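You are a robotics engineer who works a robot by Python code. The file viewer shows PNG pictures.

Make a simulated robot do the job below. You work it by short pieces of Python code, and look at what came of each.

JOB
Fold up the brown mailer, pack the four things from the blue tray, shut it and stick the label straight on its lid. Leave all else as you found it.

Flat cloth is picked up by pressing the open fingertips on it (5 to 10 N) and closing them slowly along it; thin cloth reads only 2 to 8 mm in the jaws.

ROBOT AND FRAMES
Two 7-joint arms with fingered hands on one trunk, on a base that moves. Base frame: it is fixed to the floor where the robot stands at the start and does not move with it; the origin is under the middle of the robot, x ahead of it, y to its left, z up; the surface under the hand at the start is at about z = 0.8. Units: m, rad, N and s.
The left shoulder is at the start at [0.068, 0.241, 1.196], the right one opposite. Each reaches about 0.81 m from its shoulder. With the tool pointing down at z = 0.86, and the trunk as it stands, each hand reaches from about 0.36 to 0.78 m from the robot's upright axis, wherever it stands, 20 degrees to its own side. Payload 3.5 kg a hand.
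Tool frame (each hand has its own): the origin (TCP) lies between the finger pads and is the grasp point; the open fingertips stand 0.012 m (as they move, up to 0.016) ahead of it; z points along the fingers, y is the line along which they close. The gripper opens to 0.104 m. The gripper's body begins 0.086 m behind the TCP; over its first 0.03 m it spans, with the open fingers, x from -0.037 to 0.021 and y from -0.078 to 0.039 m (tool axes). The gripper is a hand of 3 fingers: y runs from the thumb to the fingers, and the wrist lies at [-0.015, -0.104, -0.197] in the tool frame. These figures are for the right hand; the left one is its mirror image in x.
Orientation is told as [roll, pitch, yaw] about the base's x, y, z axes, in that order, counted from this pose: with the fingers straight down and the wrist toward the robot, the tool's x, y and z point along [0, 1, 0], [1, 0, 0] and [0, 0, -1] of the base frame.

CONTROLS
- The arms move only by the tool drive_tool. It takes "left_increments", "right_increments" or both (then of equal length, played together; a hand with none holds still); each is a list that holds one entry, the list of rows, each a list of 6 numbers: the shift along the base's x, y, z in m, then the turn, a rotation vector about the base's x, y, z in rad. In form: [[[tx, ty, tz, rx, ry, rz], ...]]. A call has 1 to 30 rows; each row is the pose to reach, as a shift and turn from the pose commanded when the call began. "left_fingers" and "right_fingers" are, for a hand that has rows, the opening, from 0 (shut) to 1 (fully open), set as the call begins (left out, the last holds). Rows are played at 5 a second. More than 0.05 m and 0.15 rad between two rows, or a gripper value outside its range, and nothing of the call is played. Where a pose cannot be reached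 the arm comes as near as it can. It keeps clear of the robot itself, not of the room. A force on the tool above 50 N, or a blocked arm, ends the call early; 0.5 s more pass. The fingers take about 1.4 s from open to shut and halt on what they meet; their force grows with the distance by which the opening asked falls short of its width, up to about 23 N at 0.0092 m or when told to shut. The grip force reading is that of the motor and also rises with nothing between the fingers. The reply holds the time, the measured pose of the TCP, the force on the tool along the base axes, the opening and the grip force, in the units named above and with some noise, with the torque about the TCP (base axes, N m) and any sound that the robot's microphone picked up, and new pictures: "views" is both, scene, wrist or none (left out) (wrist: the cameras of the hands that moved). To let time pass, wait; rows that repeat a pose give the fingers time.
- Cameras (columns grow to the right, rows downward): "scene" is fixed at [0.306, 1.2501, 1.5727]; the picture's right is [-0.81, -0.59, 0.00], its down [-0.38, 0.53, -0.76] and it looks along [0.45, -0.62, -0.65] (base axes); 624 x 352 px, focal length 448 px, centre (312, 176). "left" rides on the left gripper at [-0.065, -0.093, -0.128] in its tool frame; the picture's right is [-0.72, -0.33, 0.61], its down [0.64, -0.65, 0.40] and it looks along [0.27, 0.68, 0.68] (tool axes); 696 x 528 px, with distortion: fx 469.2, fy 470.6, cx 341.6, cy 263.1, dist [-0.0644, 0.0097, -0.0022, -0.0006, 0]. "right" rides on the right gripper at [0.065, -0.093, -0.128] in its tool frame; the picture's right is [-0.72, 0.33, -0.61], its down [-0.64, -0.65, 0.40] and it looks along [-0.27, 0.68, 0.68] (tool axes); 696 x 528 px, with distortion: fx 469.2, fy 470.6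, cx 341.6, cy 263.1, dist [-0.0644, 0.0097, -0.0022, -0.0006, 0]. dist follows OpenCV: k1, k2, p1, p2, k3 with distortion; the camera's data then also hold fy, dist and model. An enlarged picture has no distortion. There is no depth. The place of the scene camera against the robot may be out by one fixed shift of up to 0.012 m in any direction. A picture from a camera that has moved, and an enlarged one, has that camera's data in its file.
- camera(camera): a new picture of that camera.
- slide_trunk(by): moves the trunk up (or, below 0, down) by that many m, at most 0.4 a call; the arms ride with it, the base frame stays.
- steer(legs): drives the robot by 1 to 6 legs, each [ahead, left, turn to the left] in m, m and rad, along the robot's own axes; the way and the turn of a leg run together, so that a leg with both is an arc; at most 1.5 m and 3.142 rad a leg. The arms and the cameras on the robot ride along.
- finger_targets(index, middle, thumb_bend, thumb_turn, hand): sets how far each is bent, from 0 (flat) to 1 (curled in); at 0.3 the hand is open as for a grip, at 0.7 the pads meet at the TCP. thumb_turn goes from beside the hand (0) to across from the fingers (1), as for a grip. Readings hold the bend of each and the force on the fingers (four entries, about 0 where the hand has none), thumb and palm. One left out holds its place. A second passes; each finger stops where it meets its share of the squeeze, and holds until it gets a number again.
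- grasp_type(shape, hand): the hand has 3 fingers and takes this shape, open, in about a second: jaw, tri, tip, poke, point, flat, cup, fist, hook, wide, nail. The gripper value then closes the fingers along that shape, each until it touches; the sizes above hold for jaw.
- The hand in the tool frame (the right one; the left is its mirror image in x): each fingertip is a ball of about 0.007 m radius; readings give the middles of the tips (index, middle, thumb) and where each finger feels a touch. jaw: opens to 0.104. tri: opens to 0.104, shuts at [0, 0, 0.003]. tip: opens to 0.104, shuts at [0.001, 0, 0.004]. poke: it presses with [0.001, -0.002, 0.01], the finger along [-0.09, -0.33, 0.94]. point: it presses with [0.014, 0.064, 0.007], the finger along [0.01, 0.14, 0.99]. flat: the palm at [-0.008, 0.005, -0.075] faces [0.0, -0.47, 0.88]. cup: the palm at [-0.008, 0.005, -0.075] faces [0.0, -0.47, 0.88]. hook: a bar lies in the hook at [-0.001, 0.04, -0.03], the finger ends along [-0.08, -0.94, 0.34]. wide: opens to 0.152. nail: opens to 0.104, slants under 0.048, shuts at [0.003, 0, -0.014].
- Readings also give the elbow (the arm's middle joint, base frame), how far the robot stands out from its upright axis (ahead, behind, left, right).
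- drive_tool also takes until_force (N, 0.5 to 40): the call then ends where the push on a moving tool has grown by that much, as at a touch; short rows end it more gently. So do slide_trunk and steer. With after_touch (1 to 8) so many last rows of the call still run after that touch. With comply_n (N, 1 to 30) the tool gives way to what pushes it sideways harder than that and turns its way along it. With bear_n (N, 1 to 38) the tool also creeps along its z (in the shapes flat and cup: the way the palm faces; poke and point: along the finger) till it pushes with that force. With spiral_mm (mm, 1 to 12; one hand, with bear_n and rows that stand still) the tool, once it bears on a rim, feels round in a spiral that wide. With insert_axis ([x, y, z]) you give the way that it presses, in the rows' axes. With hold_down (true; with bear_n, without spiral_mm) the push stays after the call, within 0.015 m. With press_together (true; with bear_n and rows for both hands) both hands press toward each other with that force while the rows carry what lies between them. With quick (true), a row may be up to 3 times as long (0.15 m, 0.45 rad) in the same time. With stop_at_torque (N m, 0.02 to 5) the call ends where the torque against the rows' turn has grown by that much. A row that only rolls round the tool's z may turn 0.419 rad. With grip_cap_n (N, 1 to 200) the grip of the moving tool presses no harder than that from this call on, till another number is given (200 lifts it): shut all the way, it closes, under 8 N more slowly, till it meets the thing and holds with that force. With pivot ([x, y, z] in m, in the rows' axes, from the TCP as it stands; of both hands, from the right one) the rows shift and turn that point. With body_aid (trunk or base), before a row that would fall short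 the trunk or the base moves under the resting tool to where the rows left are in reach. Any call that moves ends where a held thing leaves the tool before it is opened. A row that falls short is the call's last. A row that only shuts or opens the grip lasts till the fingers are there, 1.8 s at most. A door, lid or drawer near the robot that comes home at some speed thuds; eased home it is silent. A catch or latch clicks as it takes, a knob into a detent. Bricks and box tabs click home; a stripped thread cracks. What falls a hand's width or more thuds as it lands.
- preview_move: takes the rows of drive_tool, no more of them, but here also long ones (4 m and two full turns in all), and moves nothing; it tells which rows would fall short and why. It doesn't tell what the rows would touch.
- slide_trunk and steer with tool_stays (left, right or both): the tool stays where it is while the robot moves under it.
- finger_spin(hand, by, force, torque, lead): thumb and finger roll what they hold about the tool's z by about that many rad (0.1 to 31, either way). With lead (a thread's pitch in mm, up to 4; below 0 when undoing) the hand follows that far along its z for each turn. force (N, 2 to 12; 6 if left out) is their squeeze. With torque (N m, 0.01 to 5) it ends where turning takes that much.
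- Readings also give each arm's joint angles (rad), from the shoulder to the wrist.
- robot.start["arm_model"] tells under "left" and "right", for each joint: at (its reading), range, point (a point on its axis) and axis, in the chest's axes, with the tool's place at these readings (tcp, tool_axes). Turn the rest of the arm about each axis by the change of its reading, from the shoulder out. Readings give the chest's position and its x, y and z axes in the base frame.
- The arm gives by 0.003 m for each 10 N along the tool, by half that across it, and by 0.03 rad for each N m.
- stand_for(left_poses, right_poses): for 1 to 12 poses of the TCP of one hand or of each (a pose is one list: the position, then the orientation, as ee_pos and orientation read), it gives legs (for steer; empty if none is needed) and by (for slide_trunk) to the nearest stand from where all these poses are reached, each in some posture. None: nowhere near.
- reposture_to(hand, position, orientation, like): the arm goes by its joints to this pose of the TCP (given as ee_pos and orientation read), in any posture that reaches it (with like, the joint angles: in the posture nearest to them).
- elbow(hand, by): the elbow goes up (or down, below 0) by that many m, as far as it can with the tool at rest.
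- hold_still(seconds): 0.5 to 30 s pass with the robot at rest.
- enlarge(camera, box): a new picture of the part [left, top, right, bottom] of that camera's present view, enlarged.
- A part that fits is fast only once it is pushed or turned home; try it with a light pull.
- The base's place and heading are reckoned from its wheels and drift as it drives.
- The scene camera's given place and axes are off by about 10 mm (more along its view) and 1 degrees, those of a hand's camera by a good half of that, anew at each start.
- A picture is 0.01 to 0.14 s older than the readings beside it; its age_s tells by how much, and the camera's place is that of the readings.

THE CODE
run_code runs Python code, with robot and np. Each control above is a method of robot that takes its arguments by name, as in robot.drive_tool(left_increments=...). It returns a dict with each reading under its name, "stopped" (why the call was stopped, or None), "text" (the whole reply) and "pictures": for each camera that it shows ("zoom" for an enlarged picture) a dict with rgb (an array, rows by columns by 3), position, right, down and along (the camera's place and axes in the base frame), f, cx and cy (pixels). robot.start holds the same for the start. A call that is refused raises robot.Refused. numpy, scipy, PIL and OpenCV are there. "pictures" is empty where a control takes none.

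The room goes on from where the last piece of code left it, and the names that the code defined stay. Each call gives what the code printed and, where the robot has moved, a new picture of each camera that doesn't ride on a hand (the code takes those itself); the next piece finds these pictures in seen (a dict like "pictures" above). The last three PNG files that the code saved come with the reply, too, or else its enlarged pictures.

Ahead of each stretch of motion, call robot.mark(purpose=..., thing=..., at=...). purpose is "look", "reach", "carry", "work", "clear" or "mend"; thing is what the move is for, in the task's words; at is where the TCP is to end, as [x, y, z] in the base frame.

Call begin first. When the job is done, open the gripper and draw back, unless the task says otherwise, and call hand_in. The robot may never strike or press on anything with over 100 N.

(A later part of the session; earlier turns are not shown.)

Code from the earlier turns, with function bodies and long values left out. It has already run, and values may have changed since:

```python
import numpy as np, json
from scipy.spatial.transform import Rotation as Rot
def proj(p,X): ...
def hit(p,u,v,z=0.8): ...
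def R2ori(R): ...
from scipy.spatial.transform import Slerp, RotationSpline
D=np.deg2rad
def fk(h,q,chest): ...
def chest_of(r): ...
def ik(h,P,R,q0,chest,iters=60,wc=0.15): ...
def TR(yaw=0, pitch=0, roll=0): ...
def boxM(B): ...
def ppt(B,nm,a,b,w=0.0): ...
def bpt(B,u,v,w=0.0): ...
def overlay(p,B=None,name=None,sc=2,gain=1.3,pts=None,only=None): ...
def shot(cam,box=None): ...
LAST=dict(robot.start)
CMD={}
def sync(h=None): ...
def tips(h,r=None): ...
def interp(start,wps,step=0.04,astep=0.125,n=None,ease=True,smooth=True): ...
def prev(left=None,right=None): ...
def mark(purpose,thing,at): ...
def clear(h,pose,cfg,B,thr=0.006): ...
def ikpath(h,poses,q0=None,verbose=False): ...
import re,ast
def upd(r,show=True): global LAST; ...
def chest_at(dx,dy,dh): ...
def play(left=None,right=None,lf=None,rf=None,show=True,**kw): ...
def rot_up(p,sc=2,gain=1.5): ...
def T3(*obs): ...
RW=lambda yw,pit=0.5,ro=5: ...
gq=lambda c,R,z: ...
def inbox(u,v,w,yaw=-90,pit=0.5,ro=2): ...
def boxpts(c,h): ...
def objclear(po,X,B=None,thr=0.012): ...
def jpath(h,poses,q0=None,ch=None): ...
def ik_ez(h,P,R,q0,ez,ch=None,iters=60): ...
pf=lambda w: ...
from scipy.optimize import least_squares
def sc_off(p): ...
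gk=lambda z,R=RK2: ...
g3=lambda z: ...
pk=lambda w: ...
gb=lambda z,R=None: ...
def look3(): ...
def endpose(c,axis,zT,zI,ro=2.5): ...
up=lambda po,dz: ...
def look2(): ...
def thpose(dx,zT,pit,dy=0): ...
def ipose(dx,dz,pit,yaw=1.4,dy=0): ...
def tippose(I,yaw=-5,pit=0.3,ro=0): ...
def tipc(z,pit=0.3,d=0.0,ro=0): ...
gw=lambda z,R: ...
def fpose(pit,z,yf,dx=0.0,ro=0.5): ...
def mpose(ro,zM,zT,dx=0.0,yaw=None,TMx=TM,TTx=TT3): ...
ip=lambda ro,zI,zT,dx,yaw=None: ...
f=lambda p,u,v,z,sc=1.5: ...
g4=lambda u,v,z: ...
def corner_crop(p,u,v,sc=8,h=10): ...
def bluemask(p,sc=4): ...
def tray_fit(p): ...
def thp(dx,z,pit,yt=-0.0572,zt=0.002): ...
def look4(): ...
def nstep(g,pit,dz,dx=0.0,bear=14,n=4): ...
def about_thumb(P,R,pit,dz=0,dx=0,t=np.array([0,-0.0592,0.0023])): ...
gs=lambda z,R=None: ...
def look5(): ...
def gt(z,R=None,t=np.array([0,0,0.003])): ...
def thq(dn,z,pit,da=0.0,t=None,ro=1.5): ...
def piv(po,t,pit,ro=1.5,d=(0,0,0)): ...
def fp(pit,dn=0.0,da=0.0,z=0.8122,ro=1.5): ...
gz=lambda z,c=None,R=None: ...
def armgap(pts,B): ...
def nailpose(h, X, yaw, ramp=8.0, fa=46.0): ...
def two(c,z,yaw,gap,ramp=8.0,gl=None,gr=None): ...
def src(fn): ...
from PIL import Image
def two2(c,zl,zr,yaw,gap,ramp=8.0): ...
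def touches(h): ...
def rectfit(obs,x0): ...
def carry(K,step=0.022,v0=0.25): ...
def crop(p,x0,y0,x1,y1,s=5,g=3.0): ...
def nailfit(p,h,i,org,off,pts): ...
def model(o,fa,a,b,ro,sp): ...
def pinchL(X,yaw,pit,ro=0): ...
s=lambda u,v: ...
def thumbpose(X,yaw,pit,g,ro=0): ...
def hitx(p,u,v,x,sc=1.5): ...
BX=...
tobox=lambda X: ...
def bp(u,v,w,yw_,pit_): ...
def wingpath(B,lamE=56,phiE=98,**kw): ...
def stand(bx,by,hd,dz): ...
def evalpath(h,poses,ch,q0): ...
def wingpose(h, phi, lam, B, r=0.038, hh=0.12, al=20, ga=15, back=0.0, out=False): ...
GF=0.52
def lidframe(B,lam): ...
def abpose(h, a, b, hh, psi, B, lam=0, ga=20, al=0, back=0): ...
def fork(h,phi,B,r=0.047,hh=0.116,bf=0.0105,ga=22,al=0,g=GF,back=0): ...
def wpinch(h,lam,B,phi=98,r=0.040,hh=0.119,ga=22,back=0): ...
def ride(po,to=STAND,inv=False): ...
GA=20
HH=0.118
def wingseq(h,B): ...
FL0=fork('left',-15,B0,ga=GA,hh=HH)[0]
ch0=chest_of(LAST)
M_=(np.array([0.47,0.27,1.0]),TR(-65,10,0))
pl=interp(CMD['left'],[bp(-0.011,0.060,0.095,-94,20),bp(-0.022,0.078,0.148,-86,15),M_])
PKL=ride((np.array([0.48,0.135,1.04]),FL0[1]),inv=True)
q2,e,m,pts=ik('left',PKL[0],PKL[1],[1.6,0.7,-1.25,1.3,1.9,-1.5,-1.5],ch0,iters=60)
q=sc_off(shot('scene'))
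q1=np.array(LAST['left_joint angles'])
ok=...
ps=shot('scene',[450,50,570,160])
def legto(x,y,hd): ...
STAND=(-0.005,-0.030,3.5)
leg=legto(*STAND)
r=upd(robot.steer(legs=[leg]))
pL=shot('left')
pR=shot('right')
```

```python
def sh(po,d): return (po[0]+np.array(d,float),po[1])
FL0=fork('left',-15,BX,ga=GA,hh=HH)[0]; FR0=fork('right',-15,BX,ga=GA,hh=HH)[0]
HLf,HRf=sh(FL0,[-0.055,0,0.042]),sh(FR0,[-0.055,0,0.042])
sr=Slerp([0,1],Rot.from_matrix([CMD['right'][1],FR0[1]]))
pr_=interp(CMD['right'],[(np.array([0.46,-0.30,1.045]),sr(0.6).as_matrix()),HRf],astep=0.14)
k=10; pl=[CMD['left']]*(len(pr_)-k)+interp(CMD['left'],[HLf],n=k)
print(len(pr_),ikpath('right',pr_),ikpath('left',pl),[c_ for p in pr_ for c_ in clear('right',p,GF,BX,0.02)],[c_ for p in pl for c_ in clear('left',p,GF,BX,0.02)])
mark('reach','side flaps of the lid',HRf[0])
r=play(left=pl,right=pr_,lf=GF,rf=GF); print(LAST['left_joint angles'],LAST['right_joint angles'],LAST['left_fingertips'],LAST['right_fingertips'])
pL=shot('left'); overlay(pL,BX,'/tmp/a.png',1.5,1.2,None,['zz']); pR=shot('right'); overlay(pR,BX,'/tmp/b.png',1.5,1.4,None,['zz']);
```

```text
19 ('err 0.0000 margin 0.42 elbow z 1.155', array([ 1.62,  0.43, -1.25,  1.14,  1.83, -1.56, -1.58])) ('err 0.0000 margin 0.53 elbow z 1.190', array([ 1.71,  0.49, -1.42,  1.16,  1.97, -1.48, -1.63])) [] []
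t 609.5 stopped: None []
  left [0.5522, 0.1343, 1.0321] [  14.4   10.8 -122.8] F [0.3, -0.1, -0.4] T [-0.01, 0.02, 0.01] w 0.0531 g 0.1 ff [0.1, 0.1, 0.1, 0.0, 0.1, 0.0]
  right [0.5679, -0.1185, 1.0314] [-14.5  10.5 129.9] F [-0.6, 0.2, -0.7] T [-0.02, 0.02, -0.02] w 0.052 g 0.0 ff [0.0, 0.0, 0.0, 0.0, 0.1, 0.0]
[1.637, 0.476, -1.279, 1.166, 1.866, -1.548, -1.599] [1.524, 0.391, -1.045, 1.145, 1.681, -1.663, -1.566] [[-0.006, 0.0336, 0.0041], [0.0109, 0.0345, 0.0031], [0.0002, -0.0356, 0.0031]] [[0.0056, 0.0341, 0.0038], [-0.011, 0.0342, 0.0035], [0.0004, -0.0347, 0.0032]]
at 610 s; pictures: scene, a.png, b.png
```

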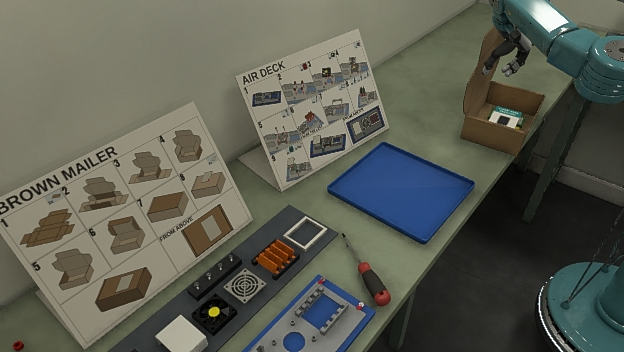

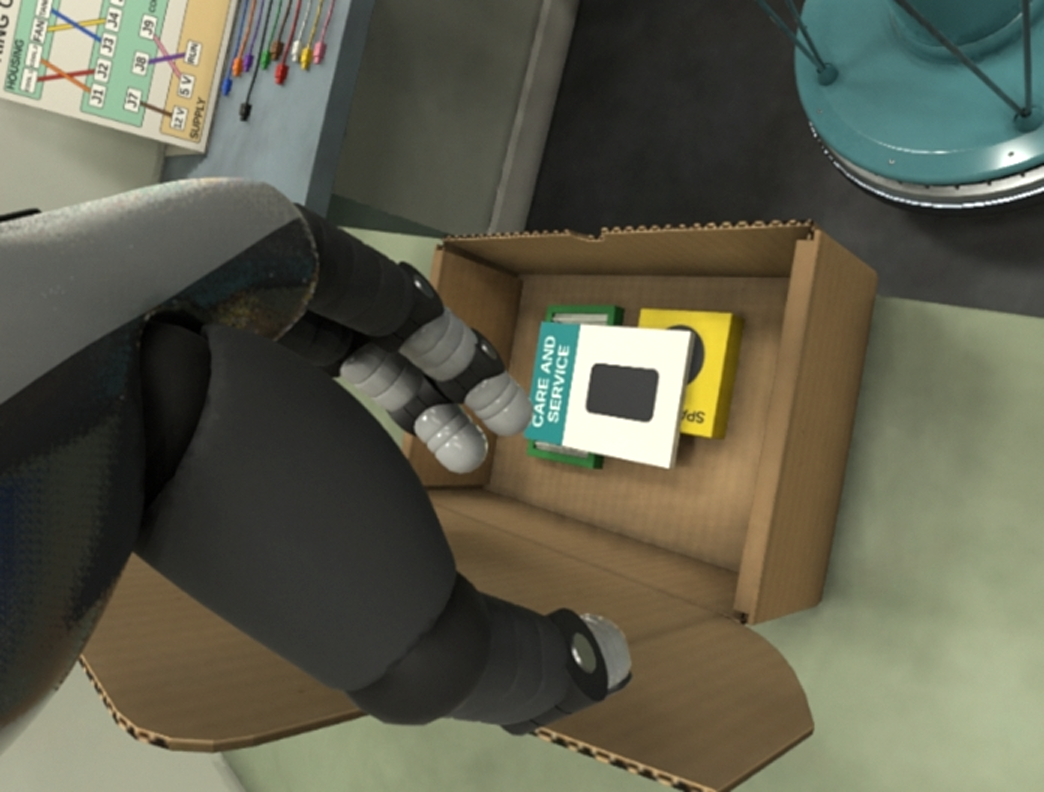

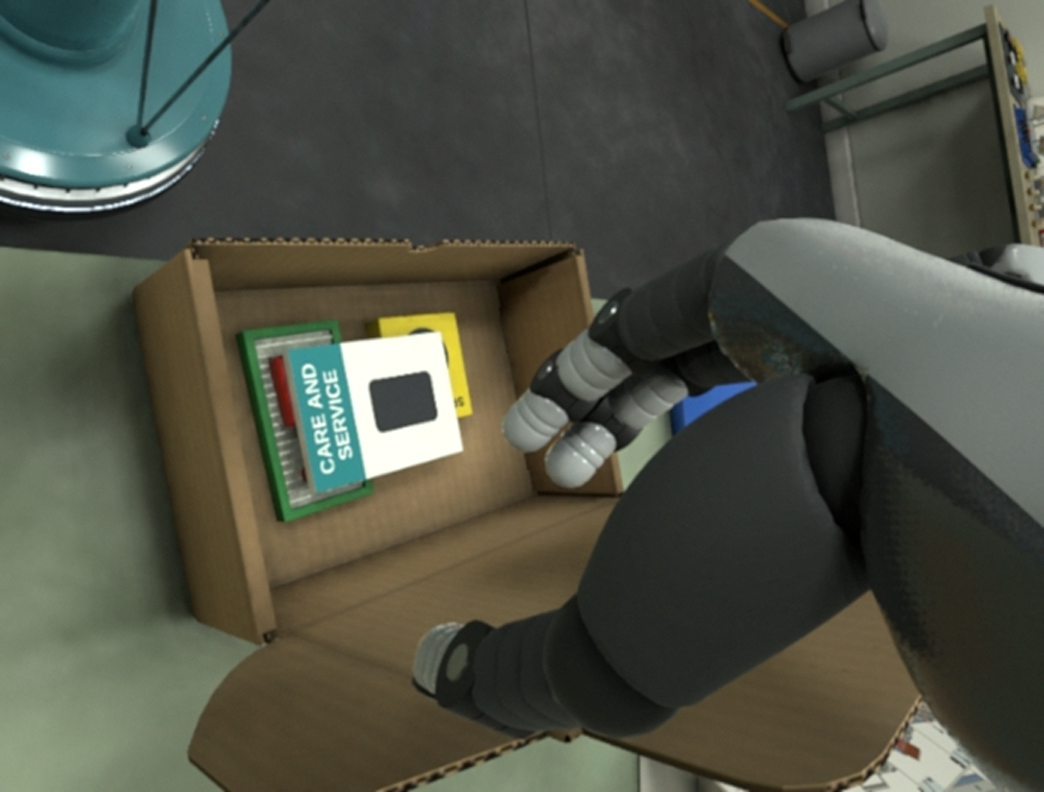

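```python
def P3(B,k):
    if k[0]=='box': return bpt(B,*k[1:])
    return ppt(B,*k)
def fit3(obs,B,keys,camfree=0.002):
    B=dict(B); scl=np.array([0.001 if k in ('x','y','z') else 1.0 for k in keys]); x0=np.array([B.get(k,0) for k in keys],float); n=len(keys)
    def fn(x):
        Bx=dict(B); Bx.update(zip(keys,x0+x[:n]*scl)); o=[]
        for i,(p,s_,d) in enumerate(obs):
            for k,uv in d:
                q,z=proj(p,P3(Bx,k)+x[n+3*i:n+3*i+3]*0.001); o+=list((q-((np.array(uv)+0.5)/s_-0.5))*z/p['f']*1000)
        return np.r_[o,0.01*x[:n],x[n:]*0.001/camfree]
    so=least_squares(fn,np.zeros(n+3*len(obs)),loss='soft_l1',f_scale=1.5); B.update(zip(keys,map(float,x0+so.x[:n]*scl)))
    m=sum(len(d) for _,_,d in obs); print({k:round(B[k],4) for k in keys},'cam offs',so.x[n:].round(1)); print('  res',np.round(np.linalg.norm(so.fun[:2*m].reshape(-1,2),axis=1),1))
    return B
oL=[(('box',-0.081,0.1247,0.0765),(821,231)),(('box',0.081,0.1247,0.0765),(752,623)),(('box',-0.081,0.1247,0),(877,274)),(('box',0.081,0.1247,0),(820,603)),(('wL',0.0666,-0.068,0),(813,728)),(('wL',0.0666,-0.126,0),(720,792)),(('F',0.0753,-0.1208,0),(812,223)),(('F',0.0753,0.1208,0),(446,238)),(('F',0.0753,0,0),(587,232)),(('flap',0.071,0.087,0),(122,728))]
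oR=[(('box',-0.081,-0.1247,0.0765),(186,251)),(('box',0.081,-0.1247,0.0765),(258,643)),(('box',-0.081,-0.1247,0),(134,291)),(('box',0.081,-0.1247,0),(195,618)),(('wR',0.0666,0.068,0),(188,754)),(('box',-0.081,0.1247,0.0765),(583,252)),(('box',0.081,0.1247,0.0765),(622,494)),(('F',0.0753,0.1208,0),(193,242)),(('F',0.0753,-0.1208,0),(577,245)),(('F',0.0753,0,0),(425,242)),(('lid',0.157,-0.1115,0),(571,738))]
BX=fit3([(pL,1.5,oL[:-1]),(pR,1.5,oR)],BX,['x','y','yaw','F','B','lid'])
overlay(pL,BX,'/tmp/a.png',1.5,1.2); overlay(pR,BX,'/tmp/b.png',1.5,1.4); ps=shot('scene',[450,0,570,160]); overlay(sc_off(ps),BX,'/tmp/c.png',1.6,1.3);
```

```text
{'x': 0.5299, 'y': -0.0057, 'yaw': 3.3982, 'F': 86.4948, 'B': 89.6696, 'lid': -2.037} cam offs [ 0.5 -0.3 -4.4 -0.5  0.3 -1.8]
  res [0.3 0.6 1.3 0.5 1.1 1.2 0.6 1.4 0.3 1.2 1.4 1.8 1.2 1.3 2.3 2.1 0.9 2.4 0.9 1.6]
at 610 s; pictures: a.png, b.png, c.png
```

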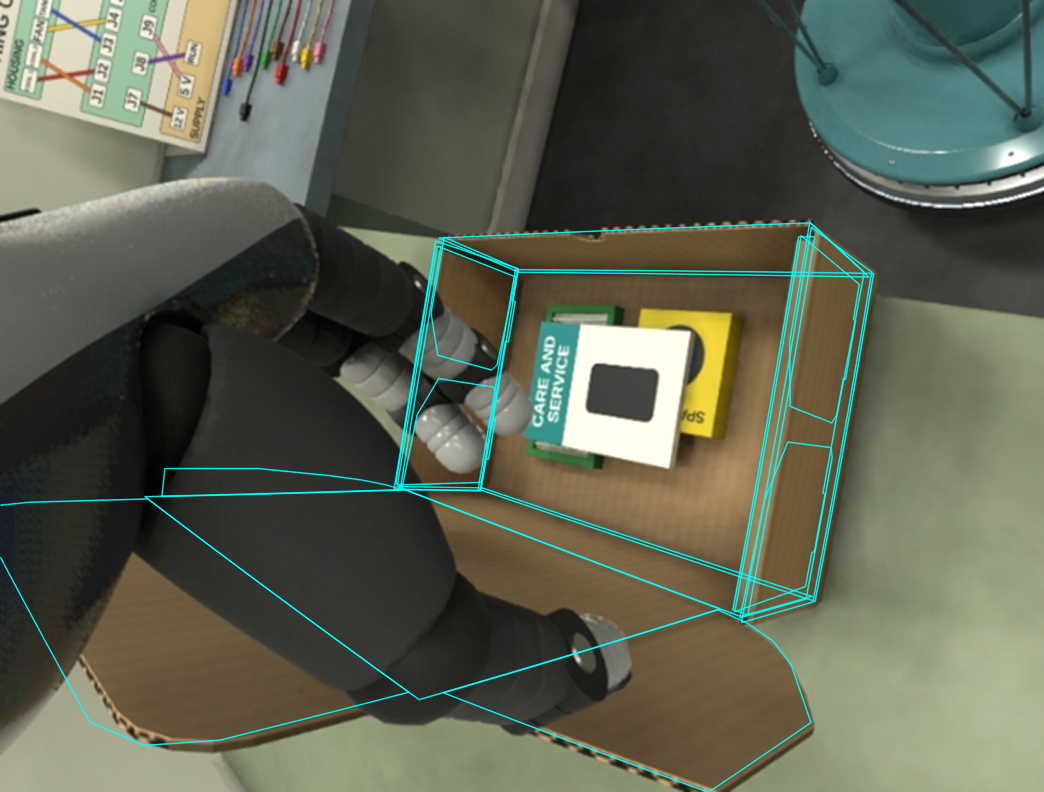

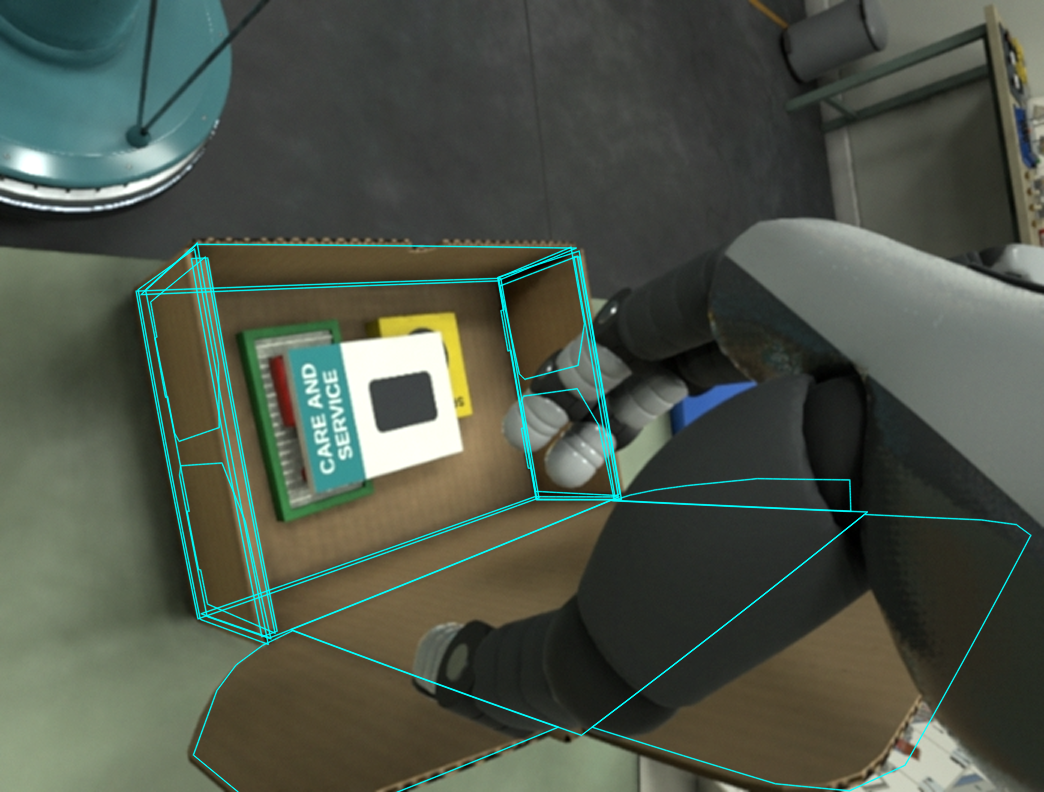

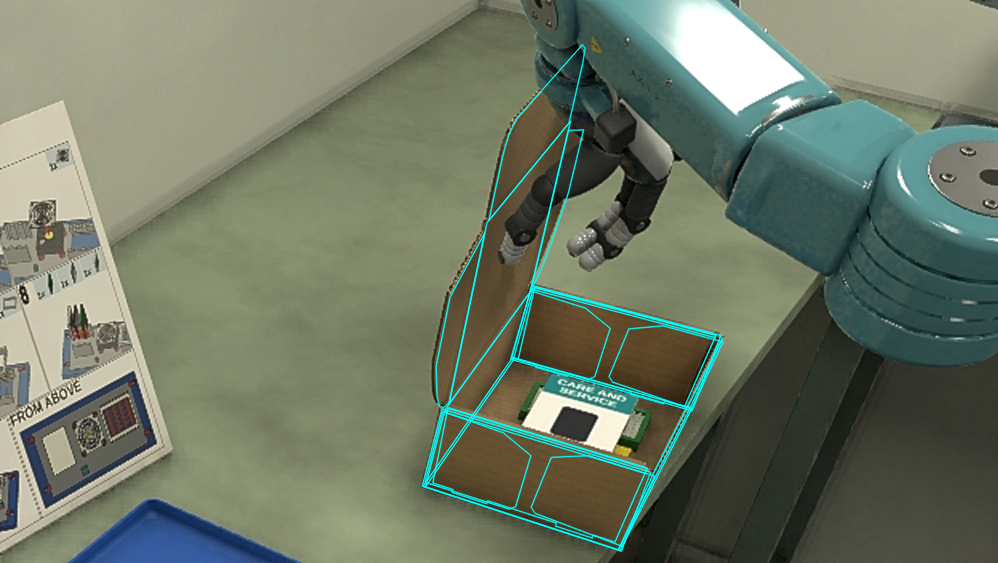

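```python
BOX=dict(BX); BW=dict(BX,B=BX['B']); LAM0=-2.0
_abp=abpose
def fork(h,phi,B,r=0.047,hh=0.118,bf=0.0105,ga=20,al=0,g=GF,back=0,lam=None):
    p=D(phi); T=np.array([r*np.cos(p)+0.009*np.sin(p),r*np.sin(p)-0.009*np.cos(p)]); L=0.015+0.104*g
    lo,hi=-60,60
    for _ in range(30):
        psi=(lo+hi)/2; bb=T[1]-(L*np.sin(D(psi))+0.011*np.cos(D(psi)))*np.cos(D(ga))
        if bb>bf: lo=psi
        else: hi=psi
    dT=0.008+0.052*g; a=T[0]-dT*np.cos(D(psi)); b=T[1]-dT*np.sin(D(psi))*np.cos(D(ga))
    return abpose(h,a,b,hh+dT*np.sin(D(psi))*np.sin(D(ga)),psi,B,LAM0 if lam is None else lam,ga,al,back),psi
PP={}
for h in ('left','right'):
    F0=fork(h,-14,BX,bf=0.0125)[0]
    PP[h]=interp(CMD[h],[sh(F0,[-0.022,0,0.038]),sh(F0,[-0.003,0,0.026]),F0],n=7)
    print(h,ikpath(h,PP[h]),[clear(h,p,GF,BX,0.010) for p in PP[h]])
prev(left=PP['left'],right=PP['right'])
```

```text
left ('err 0.0000 margin 0.42 elbow z 1.189', array([ 1.65,  0.21, -1.38,  0.62,  1.9 , -1.55, -1.92])) [[], [], [], [], ['lid/middle2+ 7', 'wL/thumb2- 9'], ['lid/middle2+ 4', 'wL/thumb2- 6'], ['lid/middle2+ 4', 'wL/thumb1- 3']]
right ('err 0.0000 margin 0.37 elbow z 1.171', array([ 1.63,  0.22, -1.31,  0.61,  1.83, -1.58, -1.93])) [[], [], [], [], ['lid/middle2+ 7', 'wR/thumb2- 9'], ['lid/middle2+ 4', 'wR/thumb2- 6'], ['lid/middle2+ 4', 'wR/thumb1- 3']]
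every row is in reach
left fingertips at the last pose, as now bent (base frame): [[0.583, 0.101, 0.978], [0.596, 0.092, 0.982], [0.625, 0.154, 0.993]]
right fingertips at the last pose, as now bent (base frame): [[0.596, -0.107, 0.978], [0.608, -0.096, 0.982], [0.643, -0.154, 0.994]]
at 610 s; pictures: scene
```

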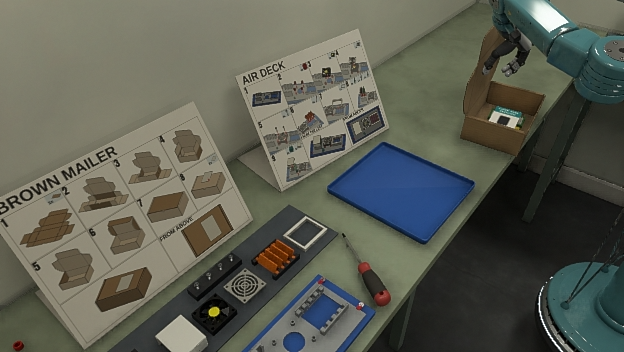

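```python
mark('reach','side flaps of the lid',PP['right'][-1][0])
r=play(left=PP['left'],right=PP['right'])
def look3(B=None,box=[450,0,570,160]):
    global pL,pR,ps
    pL=shot('left'); pR=shot('right'); ps=shot('scene',box)
    a=overlay(pL,B or BX,None,1.0,1.25,None,None if B else ['zz']); b_=overlay(pR,B or BX,None,1.0,1.45,None,None if B else ['zz'])
    Image.fromarray(np.hstack([a,b_])).save('/tmp/a.png'); overlay(sc_off(ps),B or BX,'/tmp/b.png',1.6,1.3,None,None if B else ['zz'])
look3()
```

```text
t 611.3 stopped: None []
  left [0.6066, 0.1256, 0.9887] [  14.    10.8 -123.8] F [-0.3, 0.7, -0.5] T [0.03, 0.0, -0.01] w 0.0531 g 0.0 ff [0.1, 0.0, 0.1, 0.0, 0.0, 0.0]
  right [0.6204, -0.129, 0.9897] [-14.   10.9 130.8] F [0.1, -0.7, -0.5] T [-0.02, 0.0, 0.01] w 0.052 g 0.1 ff [0.1, 0.0, 0.0, 0.0, 0.1, 0.1]
at 611 s; pictures: scene, a.png, b.png
```

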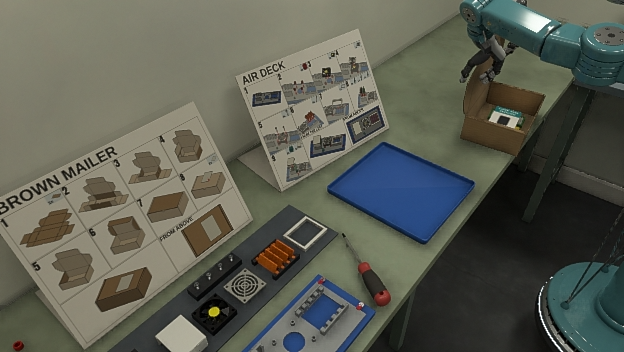

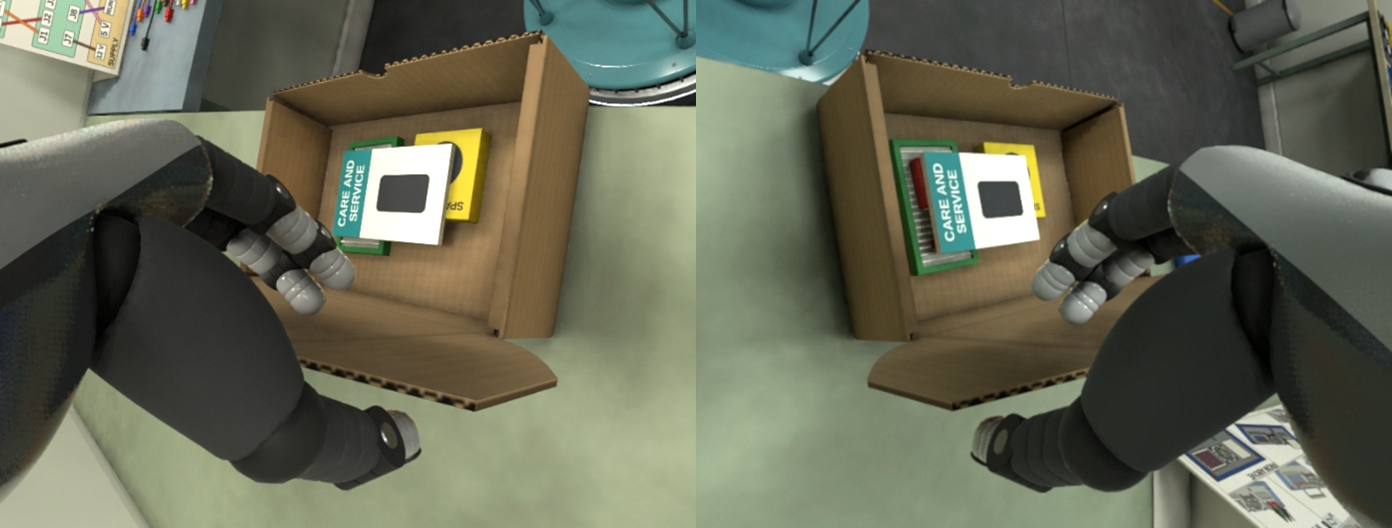

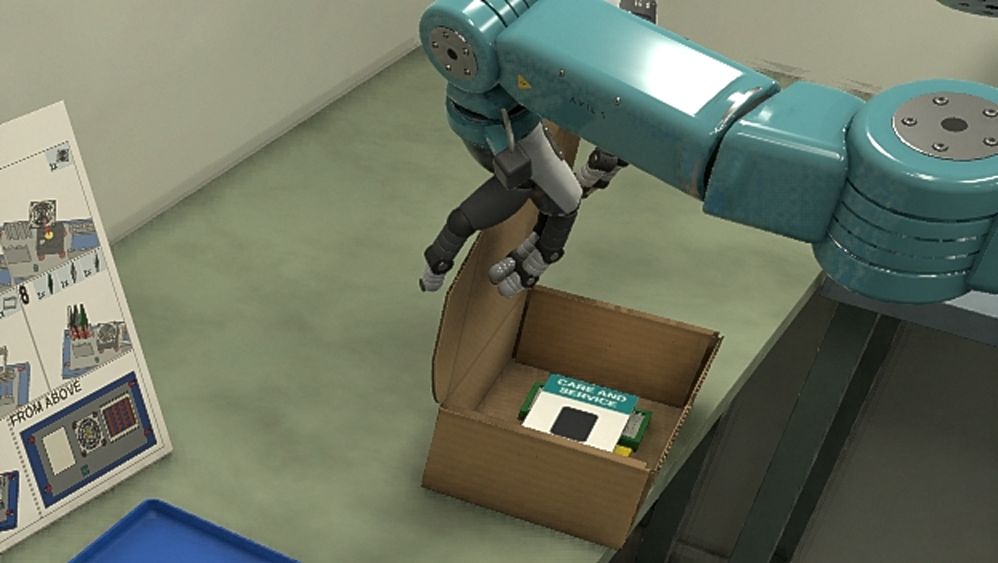

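```python
phs=[-9,-2,6,15,24,33,42,50,56]
PL_=[fork('left',p,BX,hh=0.116)[0] for p in phs]; PR_=[fork('right',p,BX,hh=0.116)[0] for p in phs]
mark('work','side flaps of the lid',PR_[-1][0])
r=play(left=PL_,right=PR_,until_force=8)
look3()
```

```text
t 613.6 stopped: None []
  extra: ['left_touch: [-, [0.0174, 0.0474, -0.0059], [-0.0055, -0.0303, 0.002]]', 'right_touch: [-, [-0.0183, 0.048, -0.0055], [0.0051, -0.0334, -0.005]]']
  left [0.5805, 0.1073, 0.9966] [ 17.4  -3.3 -75.4] F [-0.2, 2.8, -0.1] T [0.03, 0.01, -0.2] w 0.0551 g 0.0 ff [0.0, 2.7, 0.0, 0.1, 2.6, 0.0]
  right [0.5933, -0.1137, 0.9983] [-17.5  -3.9  82.4] F [0.8, -1.9, -0.6] T [-0.02, 0.0, 0.12] w 0.0542 g 0.1 ff [0.1, 1.3, 0.0, 0.0, 2.4, 0.0]
at 614 s; pictures: scene, a.png, b.png
```

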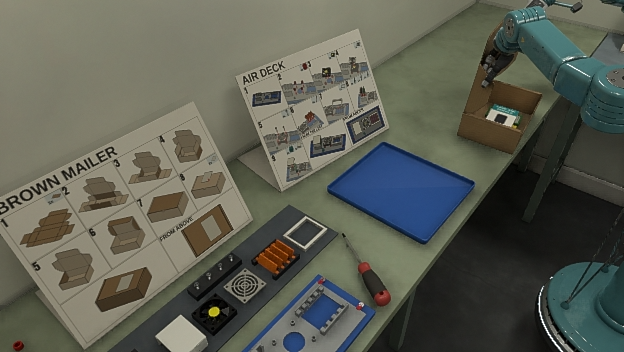

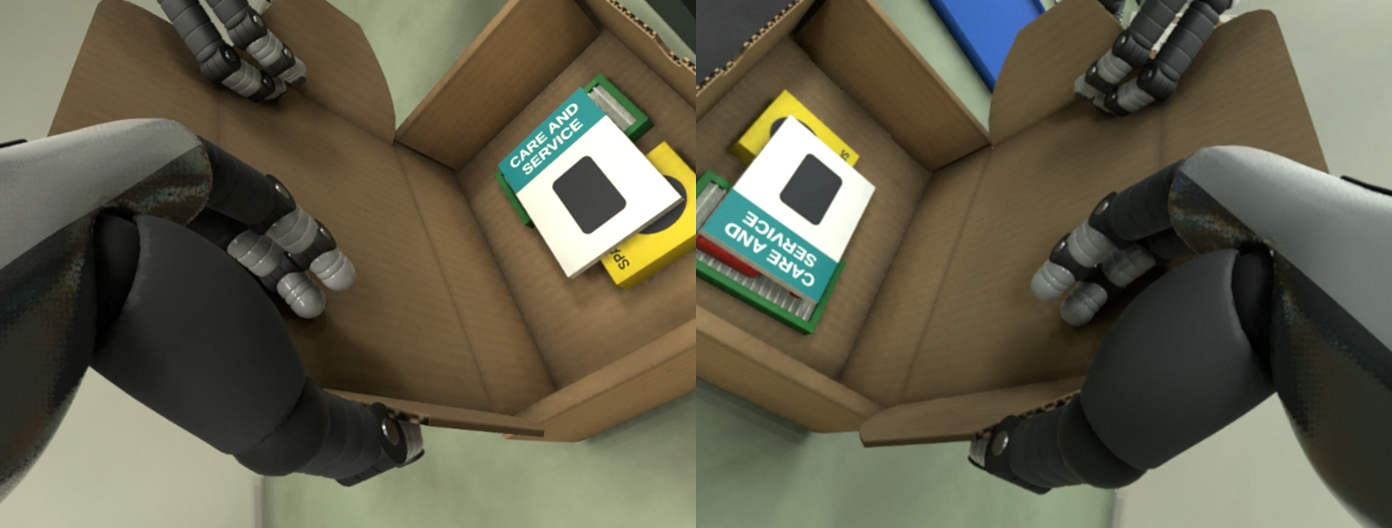

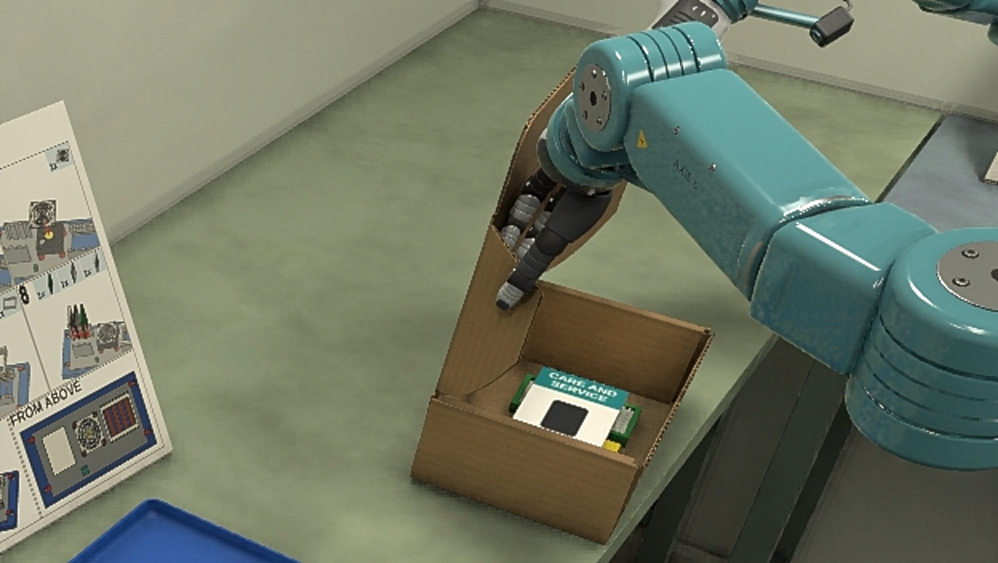

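```python
oL=[(('wR',0.0666,0.068,0),(358,22)),(('box',0.0785,-0.114,0.0015),(457,168)),(('box',0.0785,0.114,0.0015),(557,388)),(('wL',0.0666,-0.068,0),(544,433)),(('box',0.081,0.1247,0.0765),(504,437)),(('box',0.081,0.1247,0),(577,442)),(('box',-0.0785,-0.114,0.0015),(601,31)),(('lid',0.157,-0.1115,0),(101,0))]
oR=[(('wL',0.0666,-0.068,0),(325,33)),(('box',0.0785,0.114,0.0015),(236,174)),(('box',0.0785,-0.114,0.0015),(141,380)),(('wR',0.0666,0.068,0),(165,442)),(('box',0.081,-0.1247,0),(113,433)),(('box',-0.0785,0.114,0.0015),(93,37)),(('flap',0.071,0.087,0),(579,14))]
BY=fit3([(pL,1.0,oL[:-1]),(pR,1.0,oR[:-1])],dict(BX,wL=55,wR=55),['x','y','yaw','lid','wL','wR'])
look3(BY)
```

```text
{'x': 0.5413, 'y': -0.003, 'yaw': 2.9564, 'lid': 4.8544, 'wL': 55.1893, 'wR': 48.5802} cam offs [ 2.7 -2.5  3.2 -2.7  2.5  2.1]
  res [ 1.1  4.8 20.6  0.4  3.2  2.5  5.8  1.   3.6 22.8  1.8  5.6  2.5]
at 614 s; pictures: a.png, b.png
```

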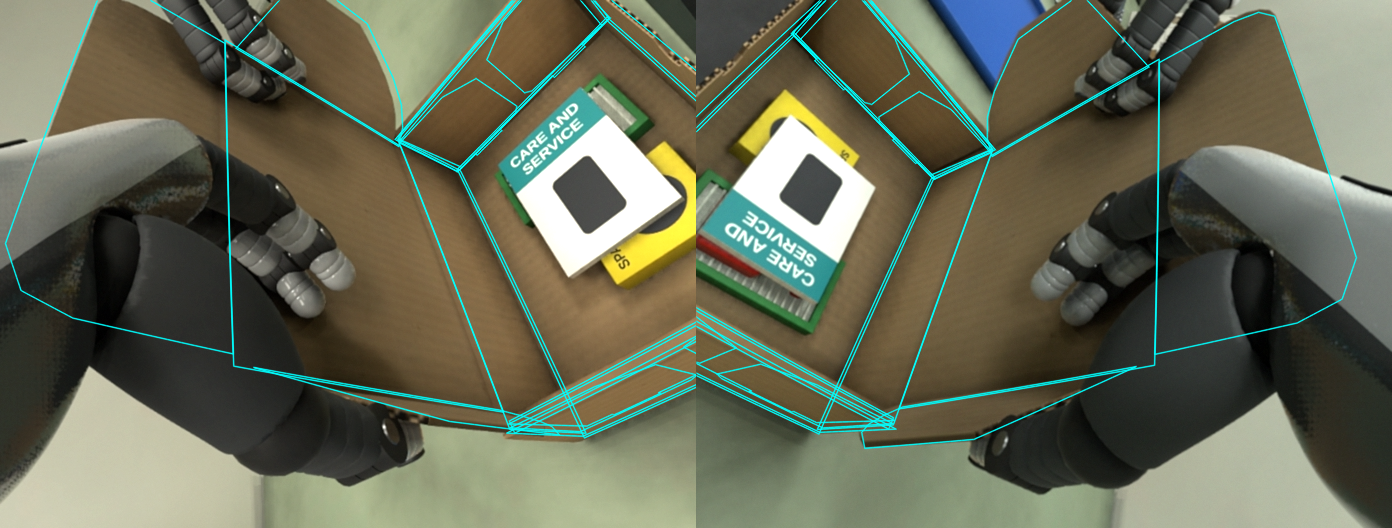

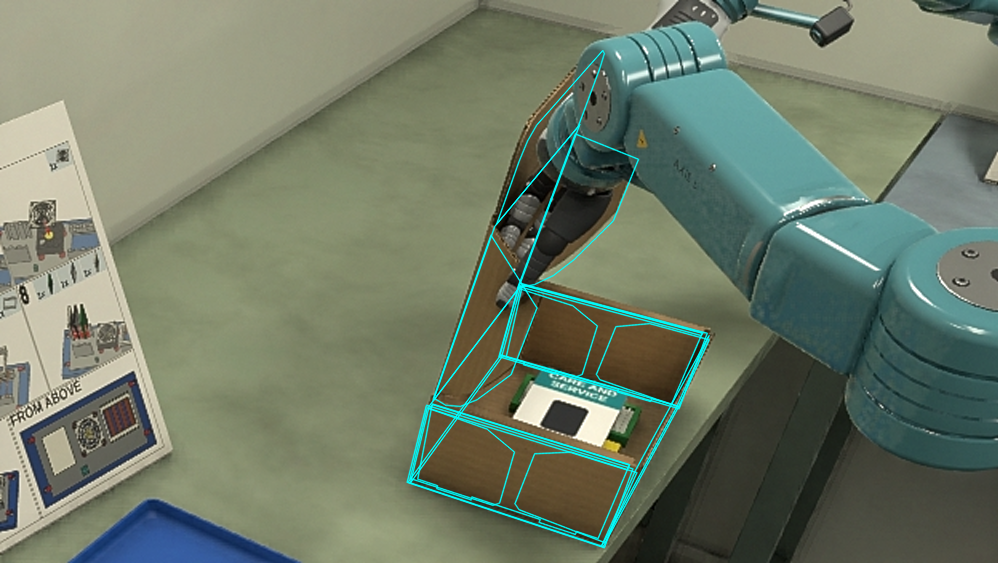

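```python
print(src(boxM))
oL=[(('wR',0.0666,0.068,0),(358,22)),(('box',0.0785,-0.114,0.0015),(457,168)),(('wL',0.0666,-0.068,0),(544,433)),(('box',0.081,0.1247,0.0765),(504,437)),(('box',0.081,0.1247,0),(577,442)),(('box',-0.0785,-0.114,0.0015),(601,31)),(('flap',0.064,-0.101,0),(99,1)),(('box',0.079,-0.115,0.0765),(396,142))]
oR=[(('wL',0.0666,-0.068,0),(325,33)),(('box',0.0785,0.114,0.0015),(236,174)),(('wR',0.0666,0.068,0),(165,442)),(('box',0.081,-0.1247,0),(113,433)),(('box',-0.0785,0.114,0.0015),(93,37)),(('flap',0.071,0.087,0),(579,14)),(('box',0.079,0.115,0.0765),(296,145))]
BY=fit3([(pL,1.0,oL),(pR,1.0,oR)],BY,['x','y','z','tilt','roll','yaw','lid','wL','wR'],camfree=0.001)
pz=shot('scene',[452,75,556,160]); overlay(sc_off(pz),BY,'/tmp/c.png',2,1.4,None,['zz']); overlay(sc_off(pz),BY,'/tmp/b.png',2,1.4)
print(tips('left'),tips('right'))
```

```text
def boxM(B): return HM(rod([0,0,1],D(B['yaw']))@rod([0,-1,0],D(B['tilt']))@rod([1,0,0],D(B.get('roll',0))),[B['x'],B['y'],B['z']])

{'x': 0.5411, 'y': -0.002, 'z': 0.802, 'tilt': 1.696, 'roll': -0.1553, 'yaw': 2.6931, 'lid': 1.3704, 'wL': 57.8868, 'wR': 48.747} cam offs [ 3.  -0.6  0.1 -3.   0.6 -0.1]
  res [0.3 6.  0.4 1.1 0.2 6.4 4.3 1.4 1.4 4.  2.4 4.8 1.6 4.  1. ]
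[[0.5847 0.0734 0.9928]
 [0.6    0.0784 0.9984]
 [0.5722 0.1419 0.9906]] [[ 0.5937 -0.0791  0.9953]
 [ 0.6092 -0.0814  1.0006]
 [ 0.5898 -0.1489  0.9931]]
at 614 s; pictures: c.png, b.png
```

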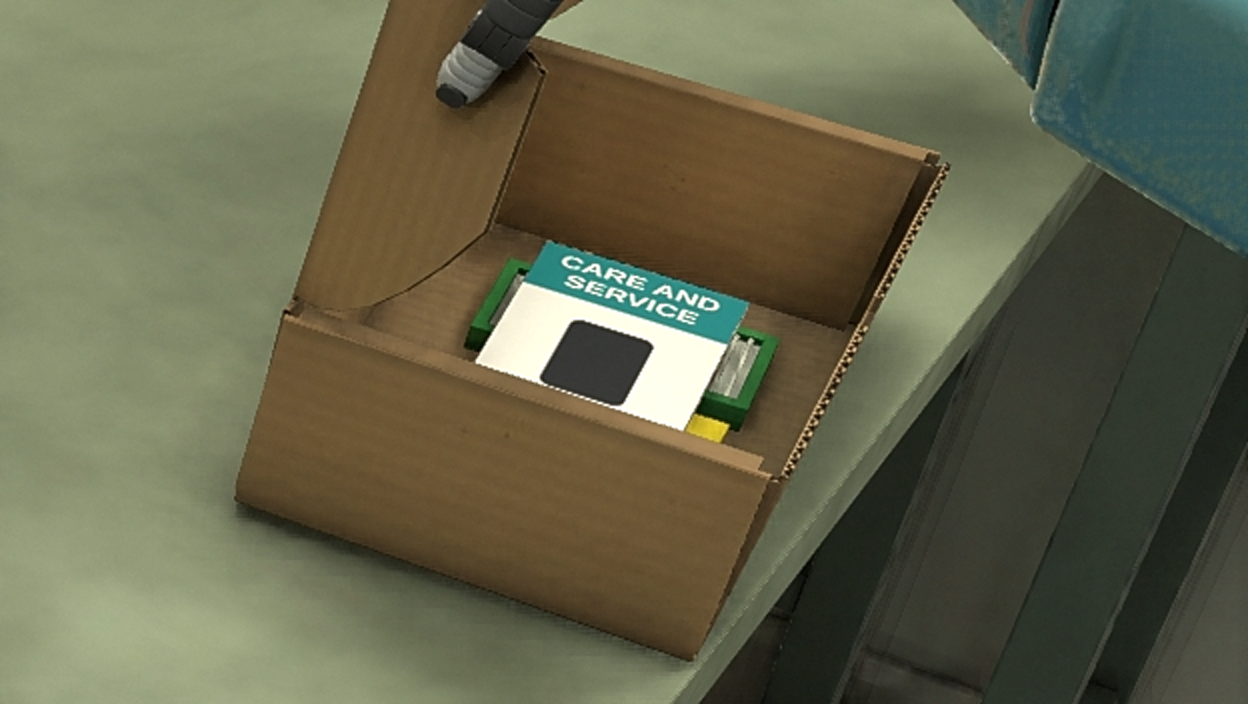

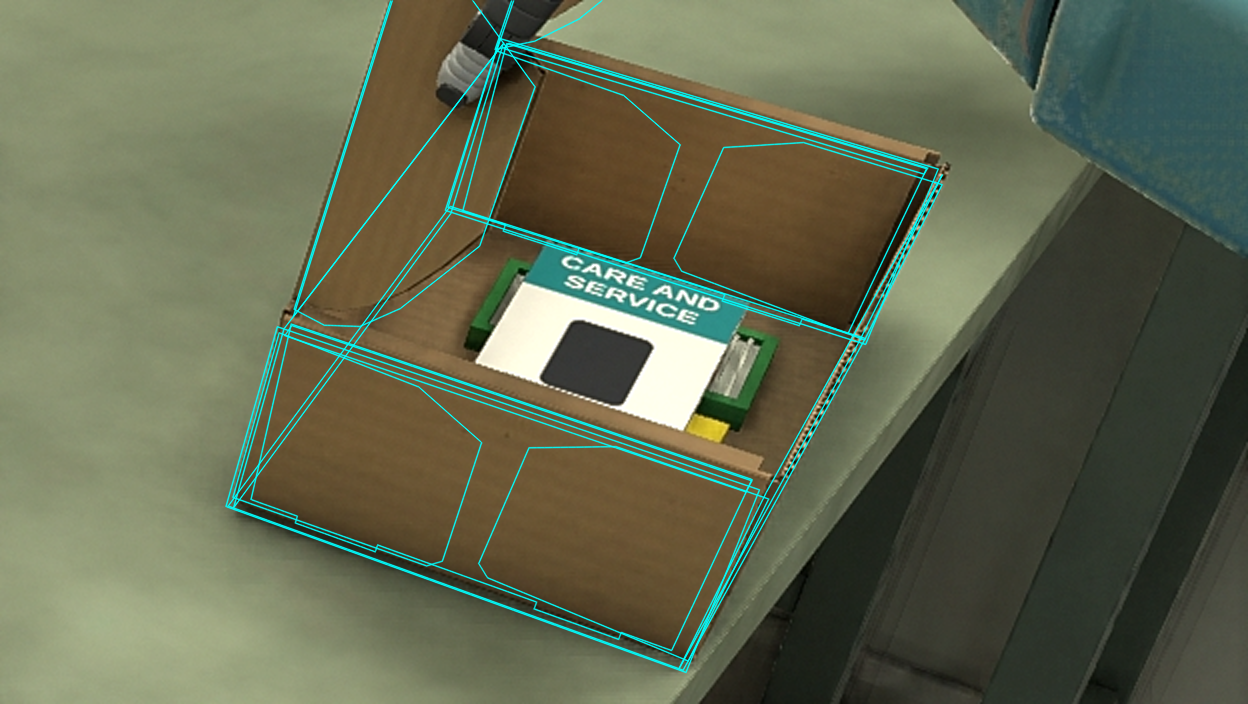

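```python
BW=dict(BX,x=0.540,y=-0.0062,yaw=3.2)
PLp=wpinch('left',2.5,BW,r=0.041,hh=0.110,ga=20); PRp=wpinch('right',2.5,BW,r=0.041,hh=0.110,ga=20)
print(PLp[0],CMD['left'][0],PRp[0],CMD['right'][0])
mark('work','side flaps of the lid',PRp[0])
r=play(left=interp(CMD['left'],[PLp],n=3,ease=False)+[PLp]*3,right=interp(CMD['right'],[PRp],n=3,ease=False)+[PRp]*3,lf=0,rf=0,grip_cap_n=14)
print(LAST['left_fingertips'],LAST['right_fingertips'])
look3()
```

```text
[0.5686 0.1014 0.9877] [0.5804 0.1084 0.9988] [ 0.5804 -0.1099  0.9877] [ 0.5935 -0.1131  0.9988]
t 615.5 stopped: None [('left_mean force', [-0.12, 2.18, 1.01]), ('right_mean force', [0.21, -2.0, 0.81])]
  extra: ['left_touch: [-, -, [-0.0034, -0.0385, -0.0201]]', 'right_touch: [-, -, [0.0053, -0.0375, -0.0175]]']
  left [0.5677, 0.1001, 0.9873] [ 21.8  -3.2 -79.5] F [0.8, 2.2, 0.6] T [0.0, 0.01, -0.09] w 0.0293 g 0.1 ff [0.0, 0.1, 0.1, 0.0, 2.3, 0.0]
  right [0.5794, -0.1108, 0.9876] [-21.8  -3.   85.7] F [0.9, -3.1, 1.6] T [0.0, 0.01, 0.07] w 0.0294 g 0.1 ff [0.0, 0.1, 0.0, 0.0, 2.2, 0.1]
[[-0.0059, 0.0091, 0.0042], [0.0111, 0.0101, 0.0042], [0.001, -0.0399, 0.0029]] [[0.0057, 0.0103, 0.0041], [-0.0106, 0.0098, 0.004], [-0.0011, -0.04, 0.0029]]
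at 616 s; pictures: scene, a.png, b.png
```

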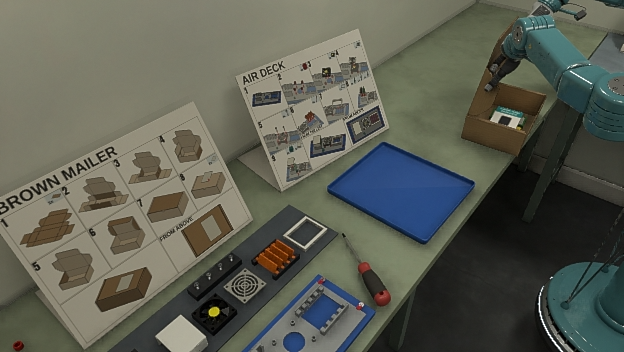

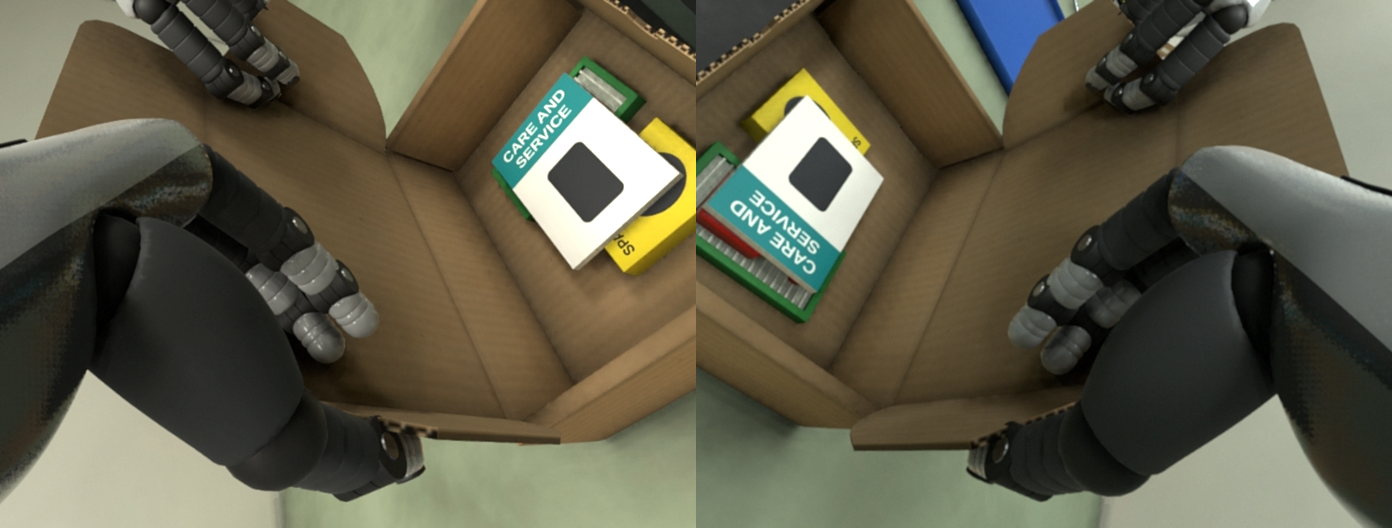

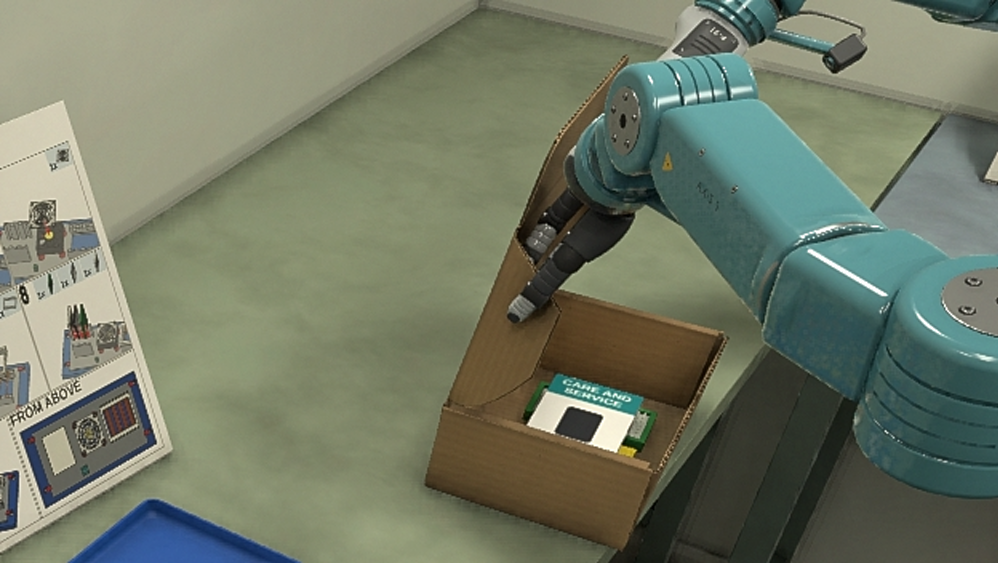

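```python
for h in ('left','right'):
    t=robot.preview_move(**{h+'_increments':[[[0,0,0,0,0,0]]]})['text']; T=np.array(ast.literal_eval(t.split('(base frame): ')[1].split('\n')[0])); print(h,((T-CMD[h][0])@CMD[h][1]).round(4))
print(LAST['left_bend'],LAST['right_bend'])
pL=shot('left'); pR=shot('right'); overlay(pL,BX,'/tmp/a.png',1.8,1.4,None,['zz']); overlay(pR,BX,'/tmp/b.png',1.8,1.6,None,['zz'])
pz=shot('scene',[440,10,570,160]); overlay(sc_off(pz),dict(BX,x=0.527,lid=10,wL=58,wR=58),'/tmp/c.png',2,1.4);
```

```text
left [[-0.0059 -0.0069  0.0001]
 [ 0.0101 -0.0007  0.0037]
 [-0.     -0.0179  0.0019]]
right [[ 0.005  -0.0076 -0.0007]
 [-0.0122 -0.0001  0.0035]
 [ 0.0006 -0.0193  0.0015]]
[0.68, 0.68, 0.51, 1.0] [0.67, 0.67, 0.5, 1.0]
at 617 s; pictures: scene, a.png, b.png, c.png
```

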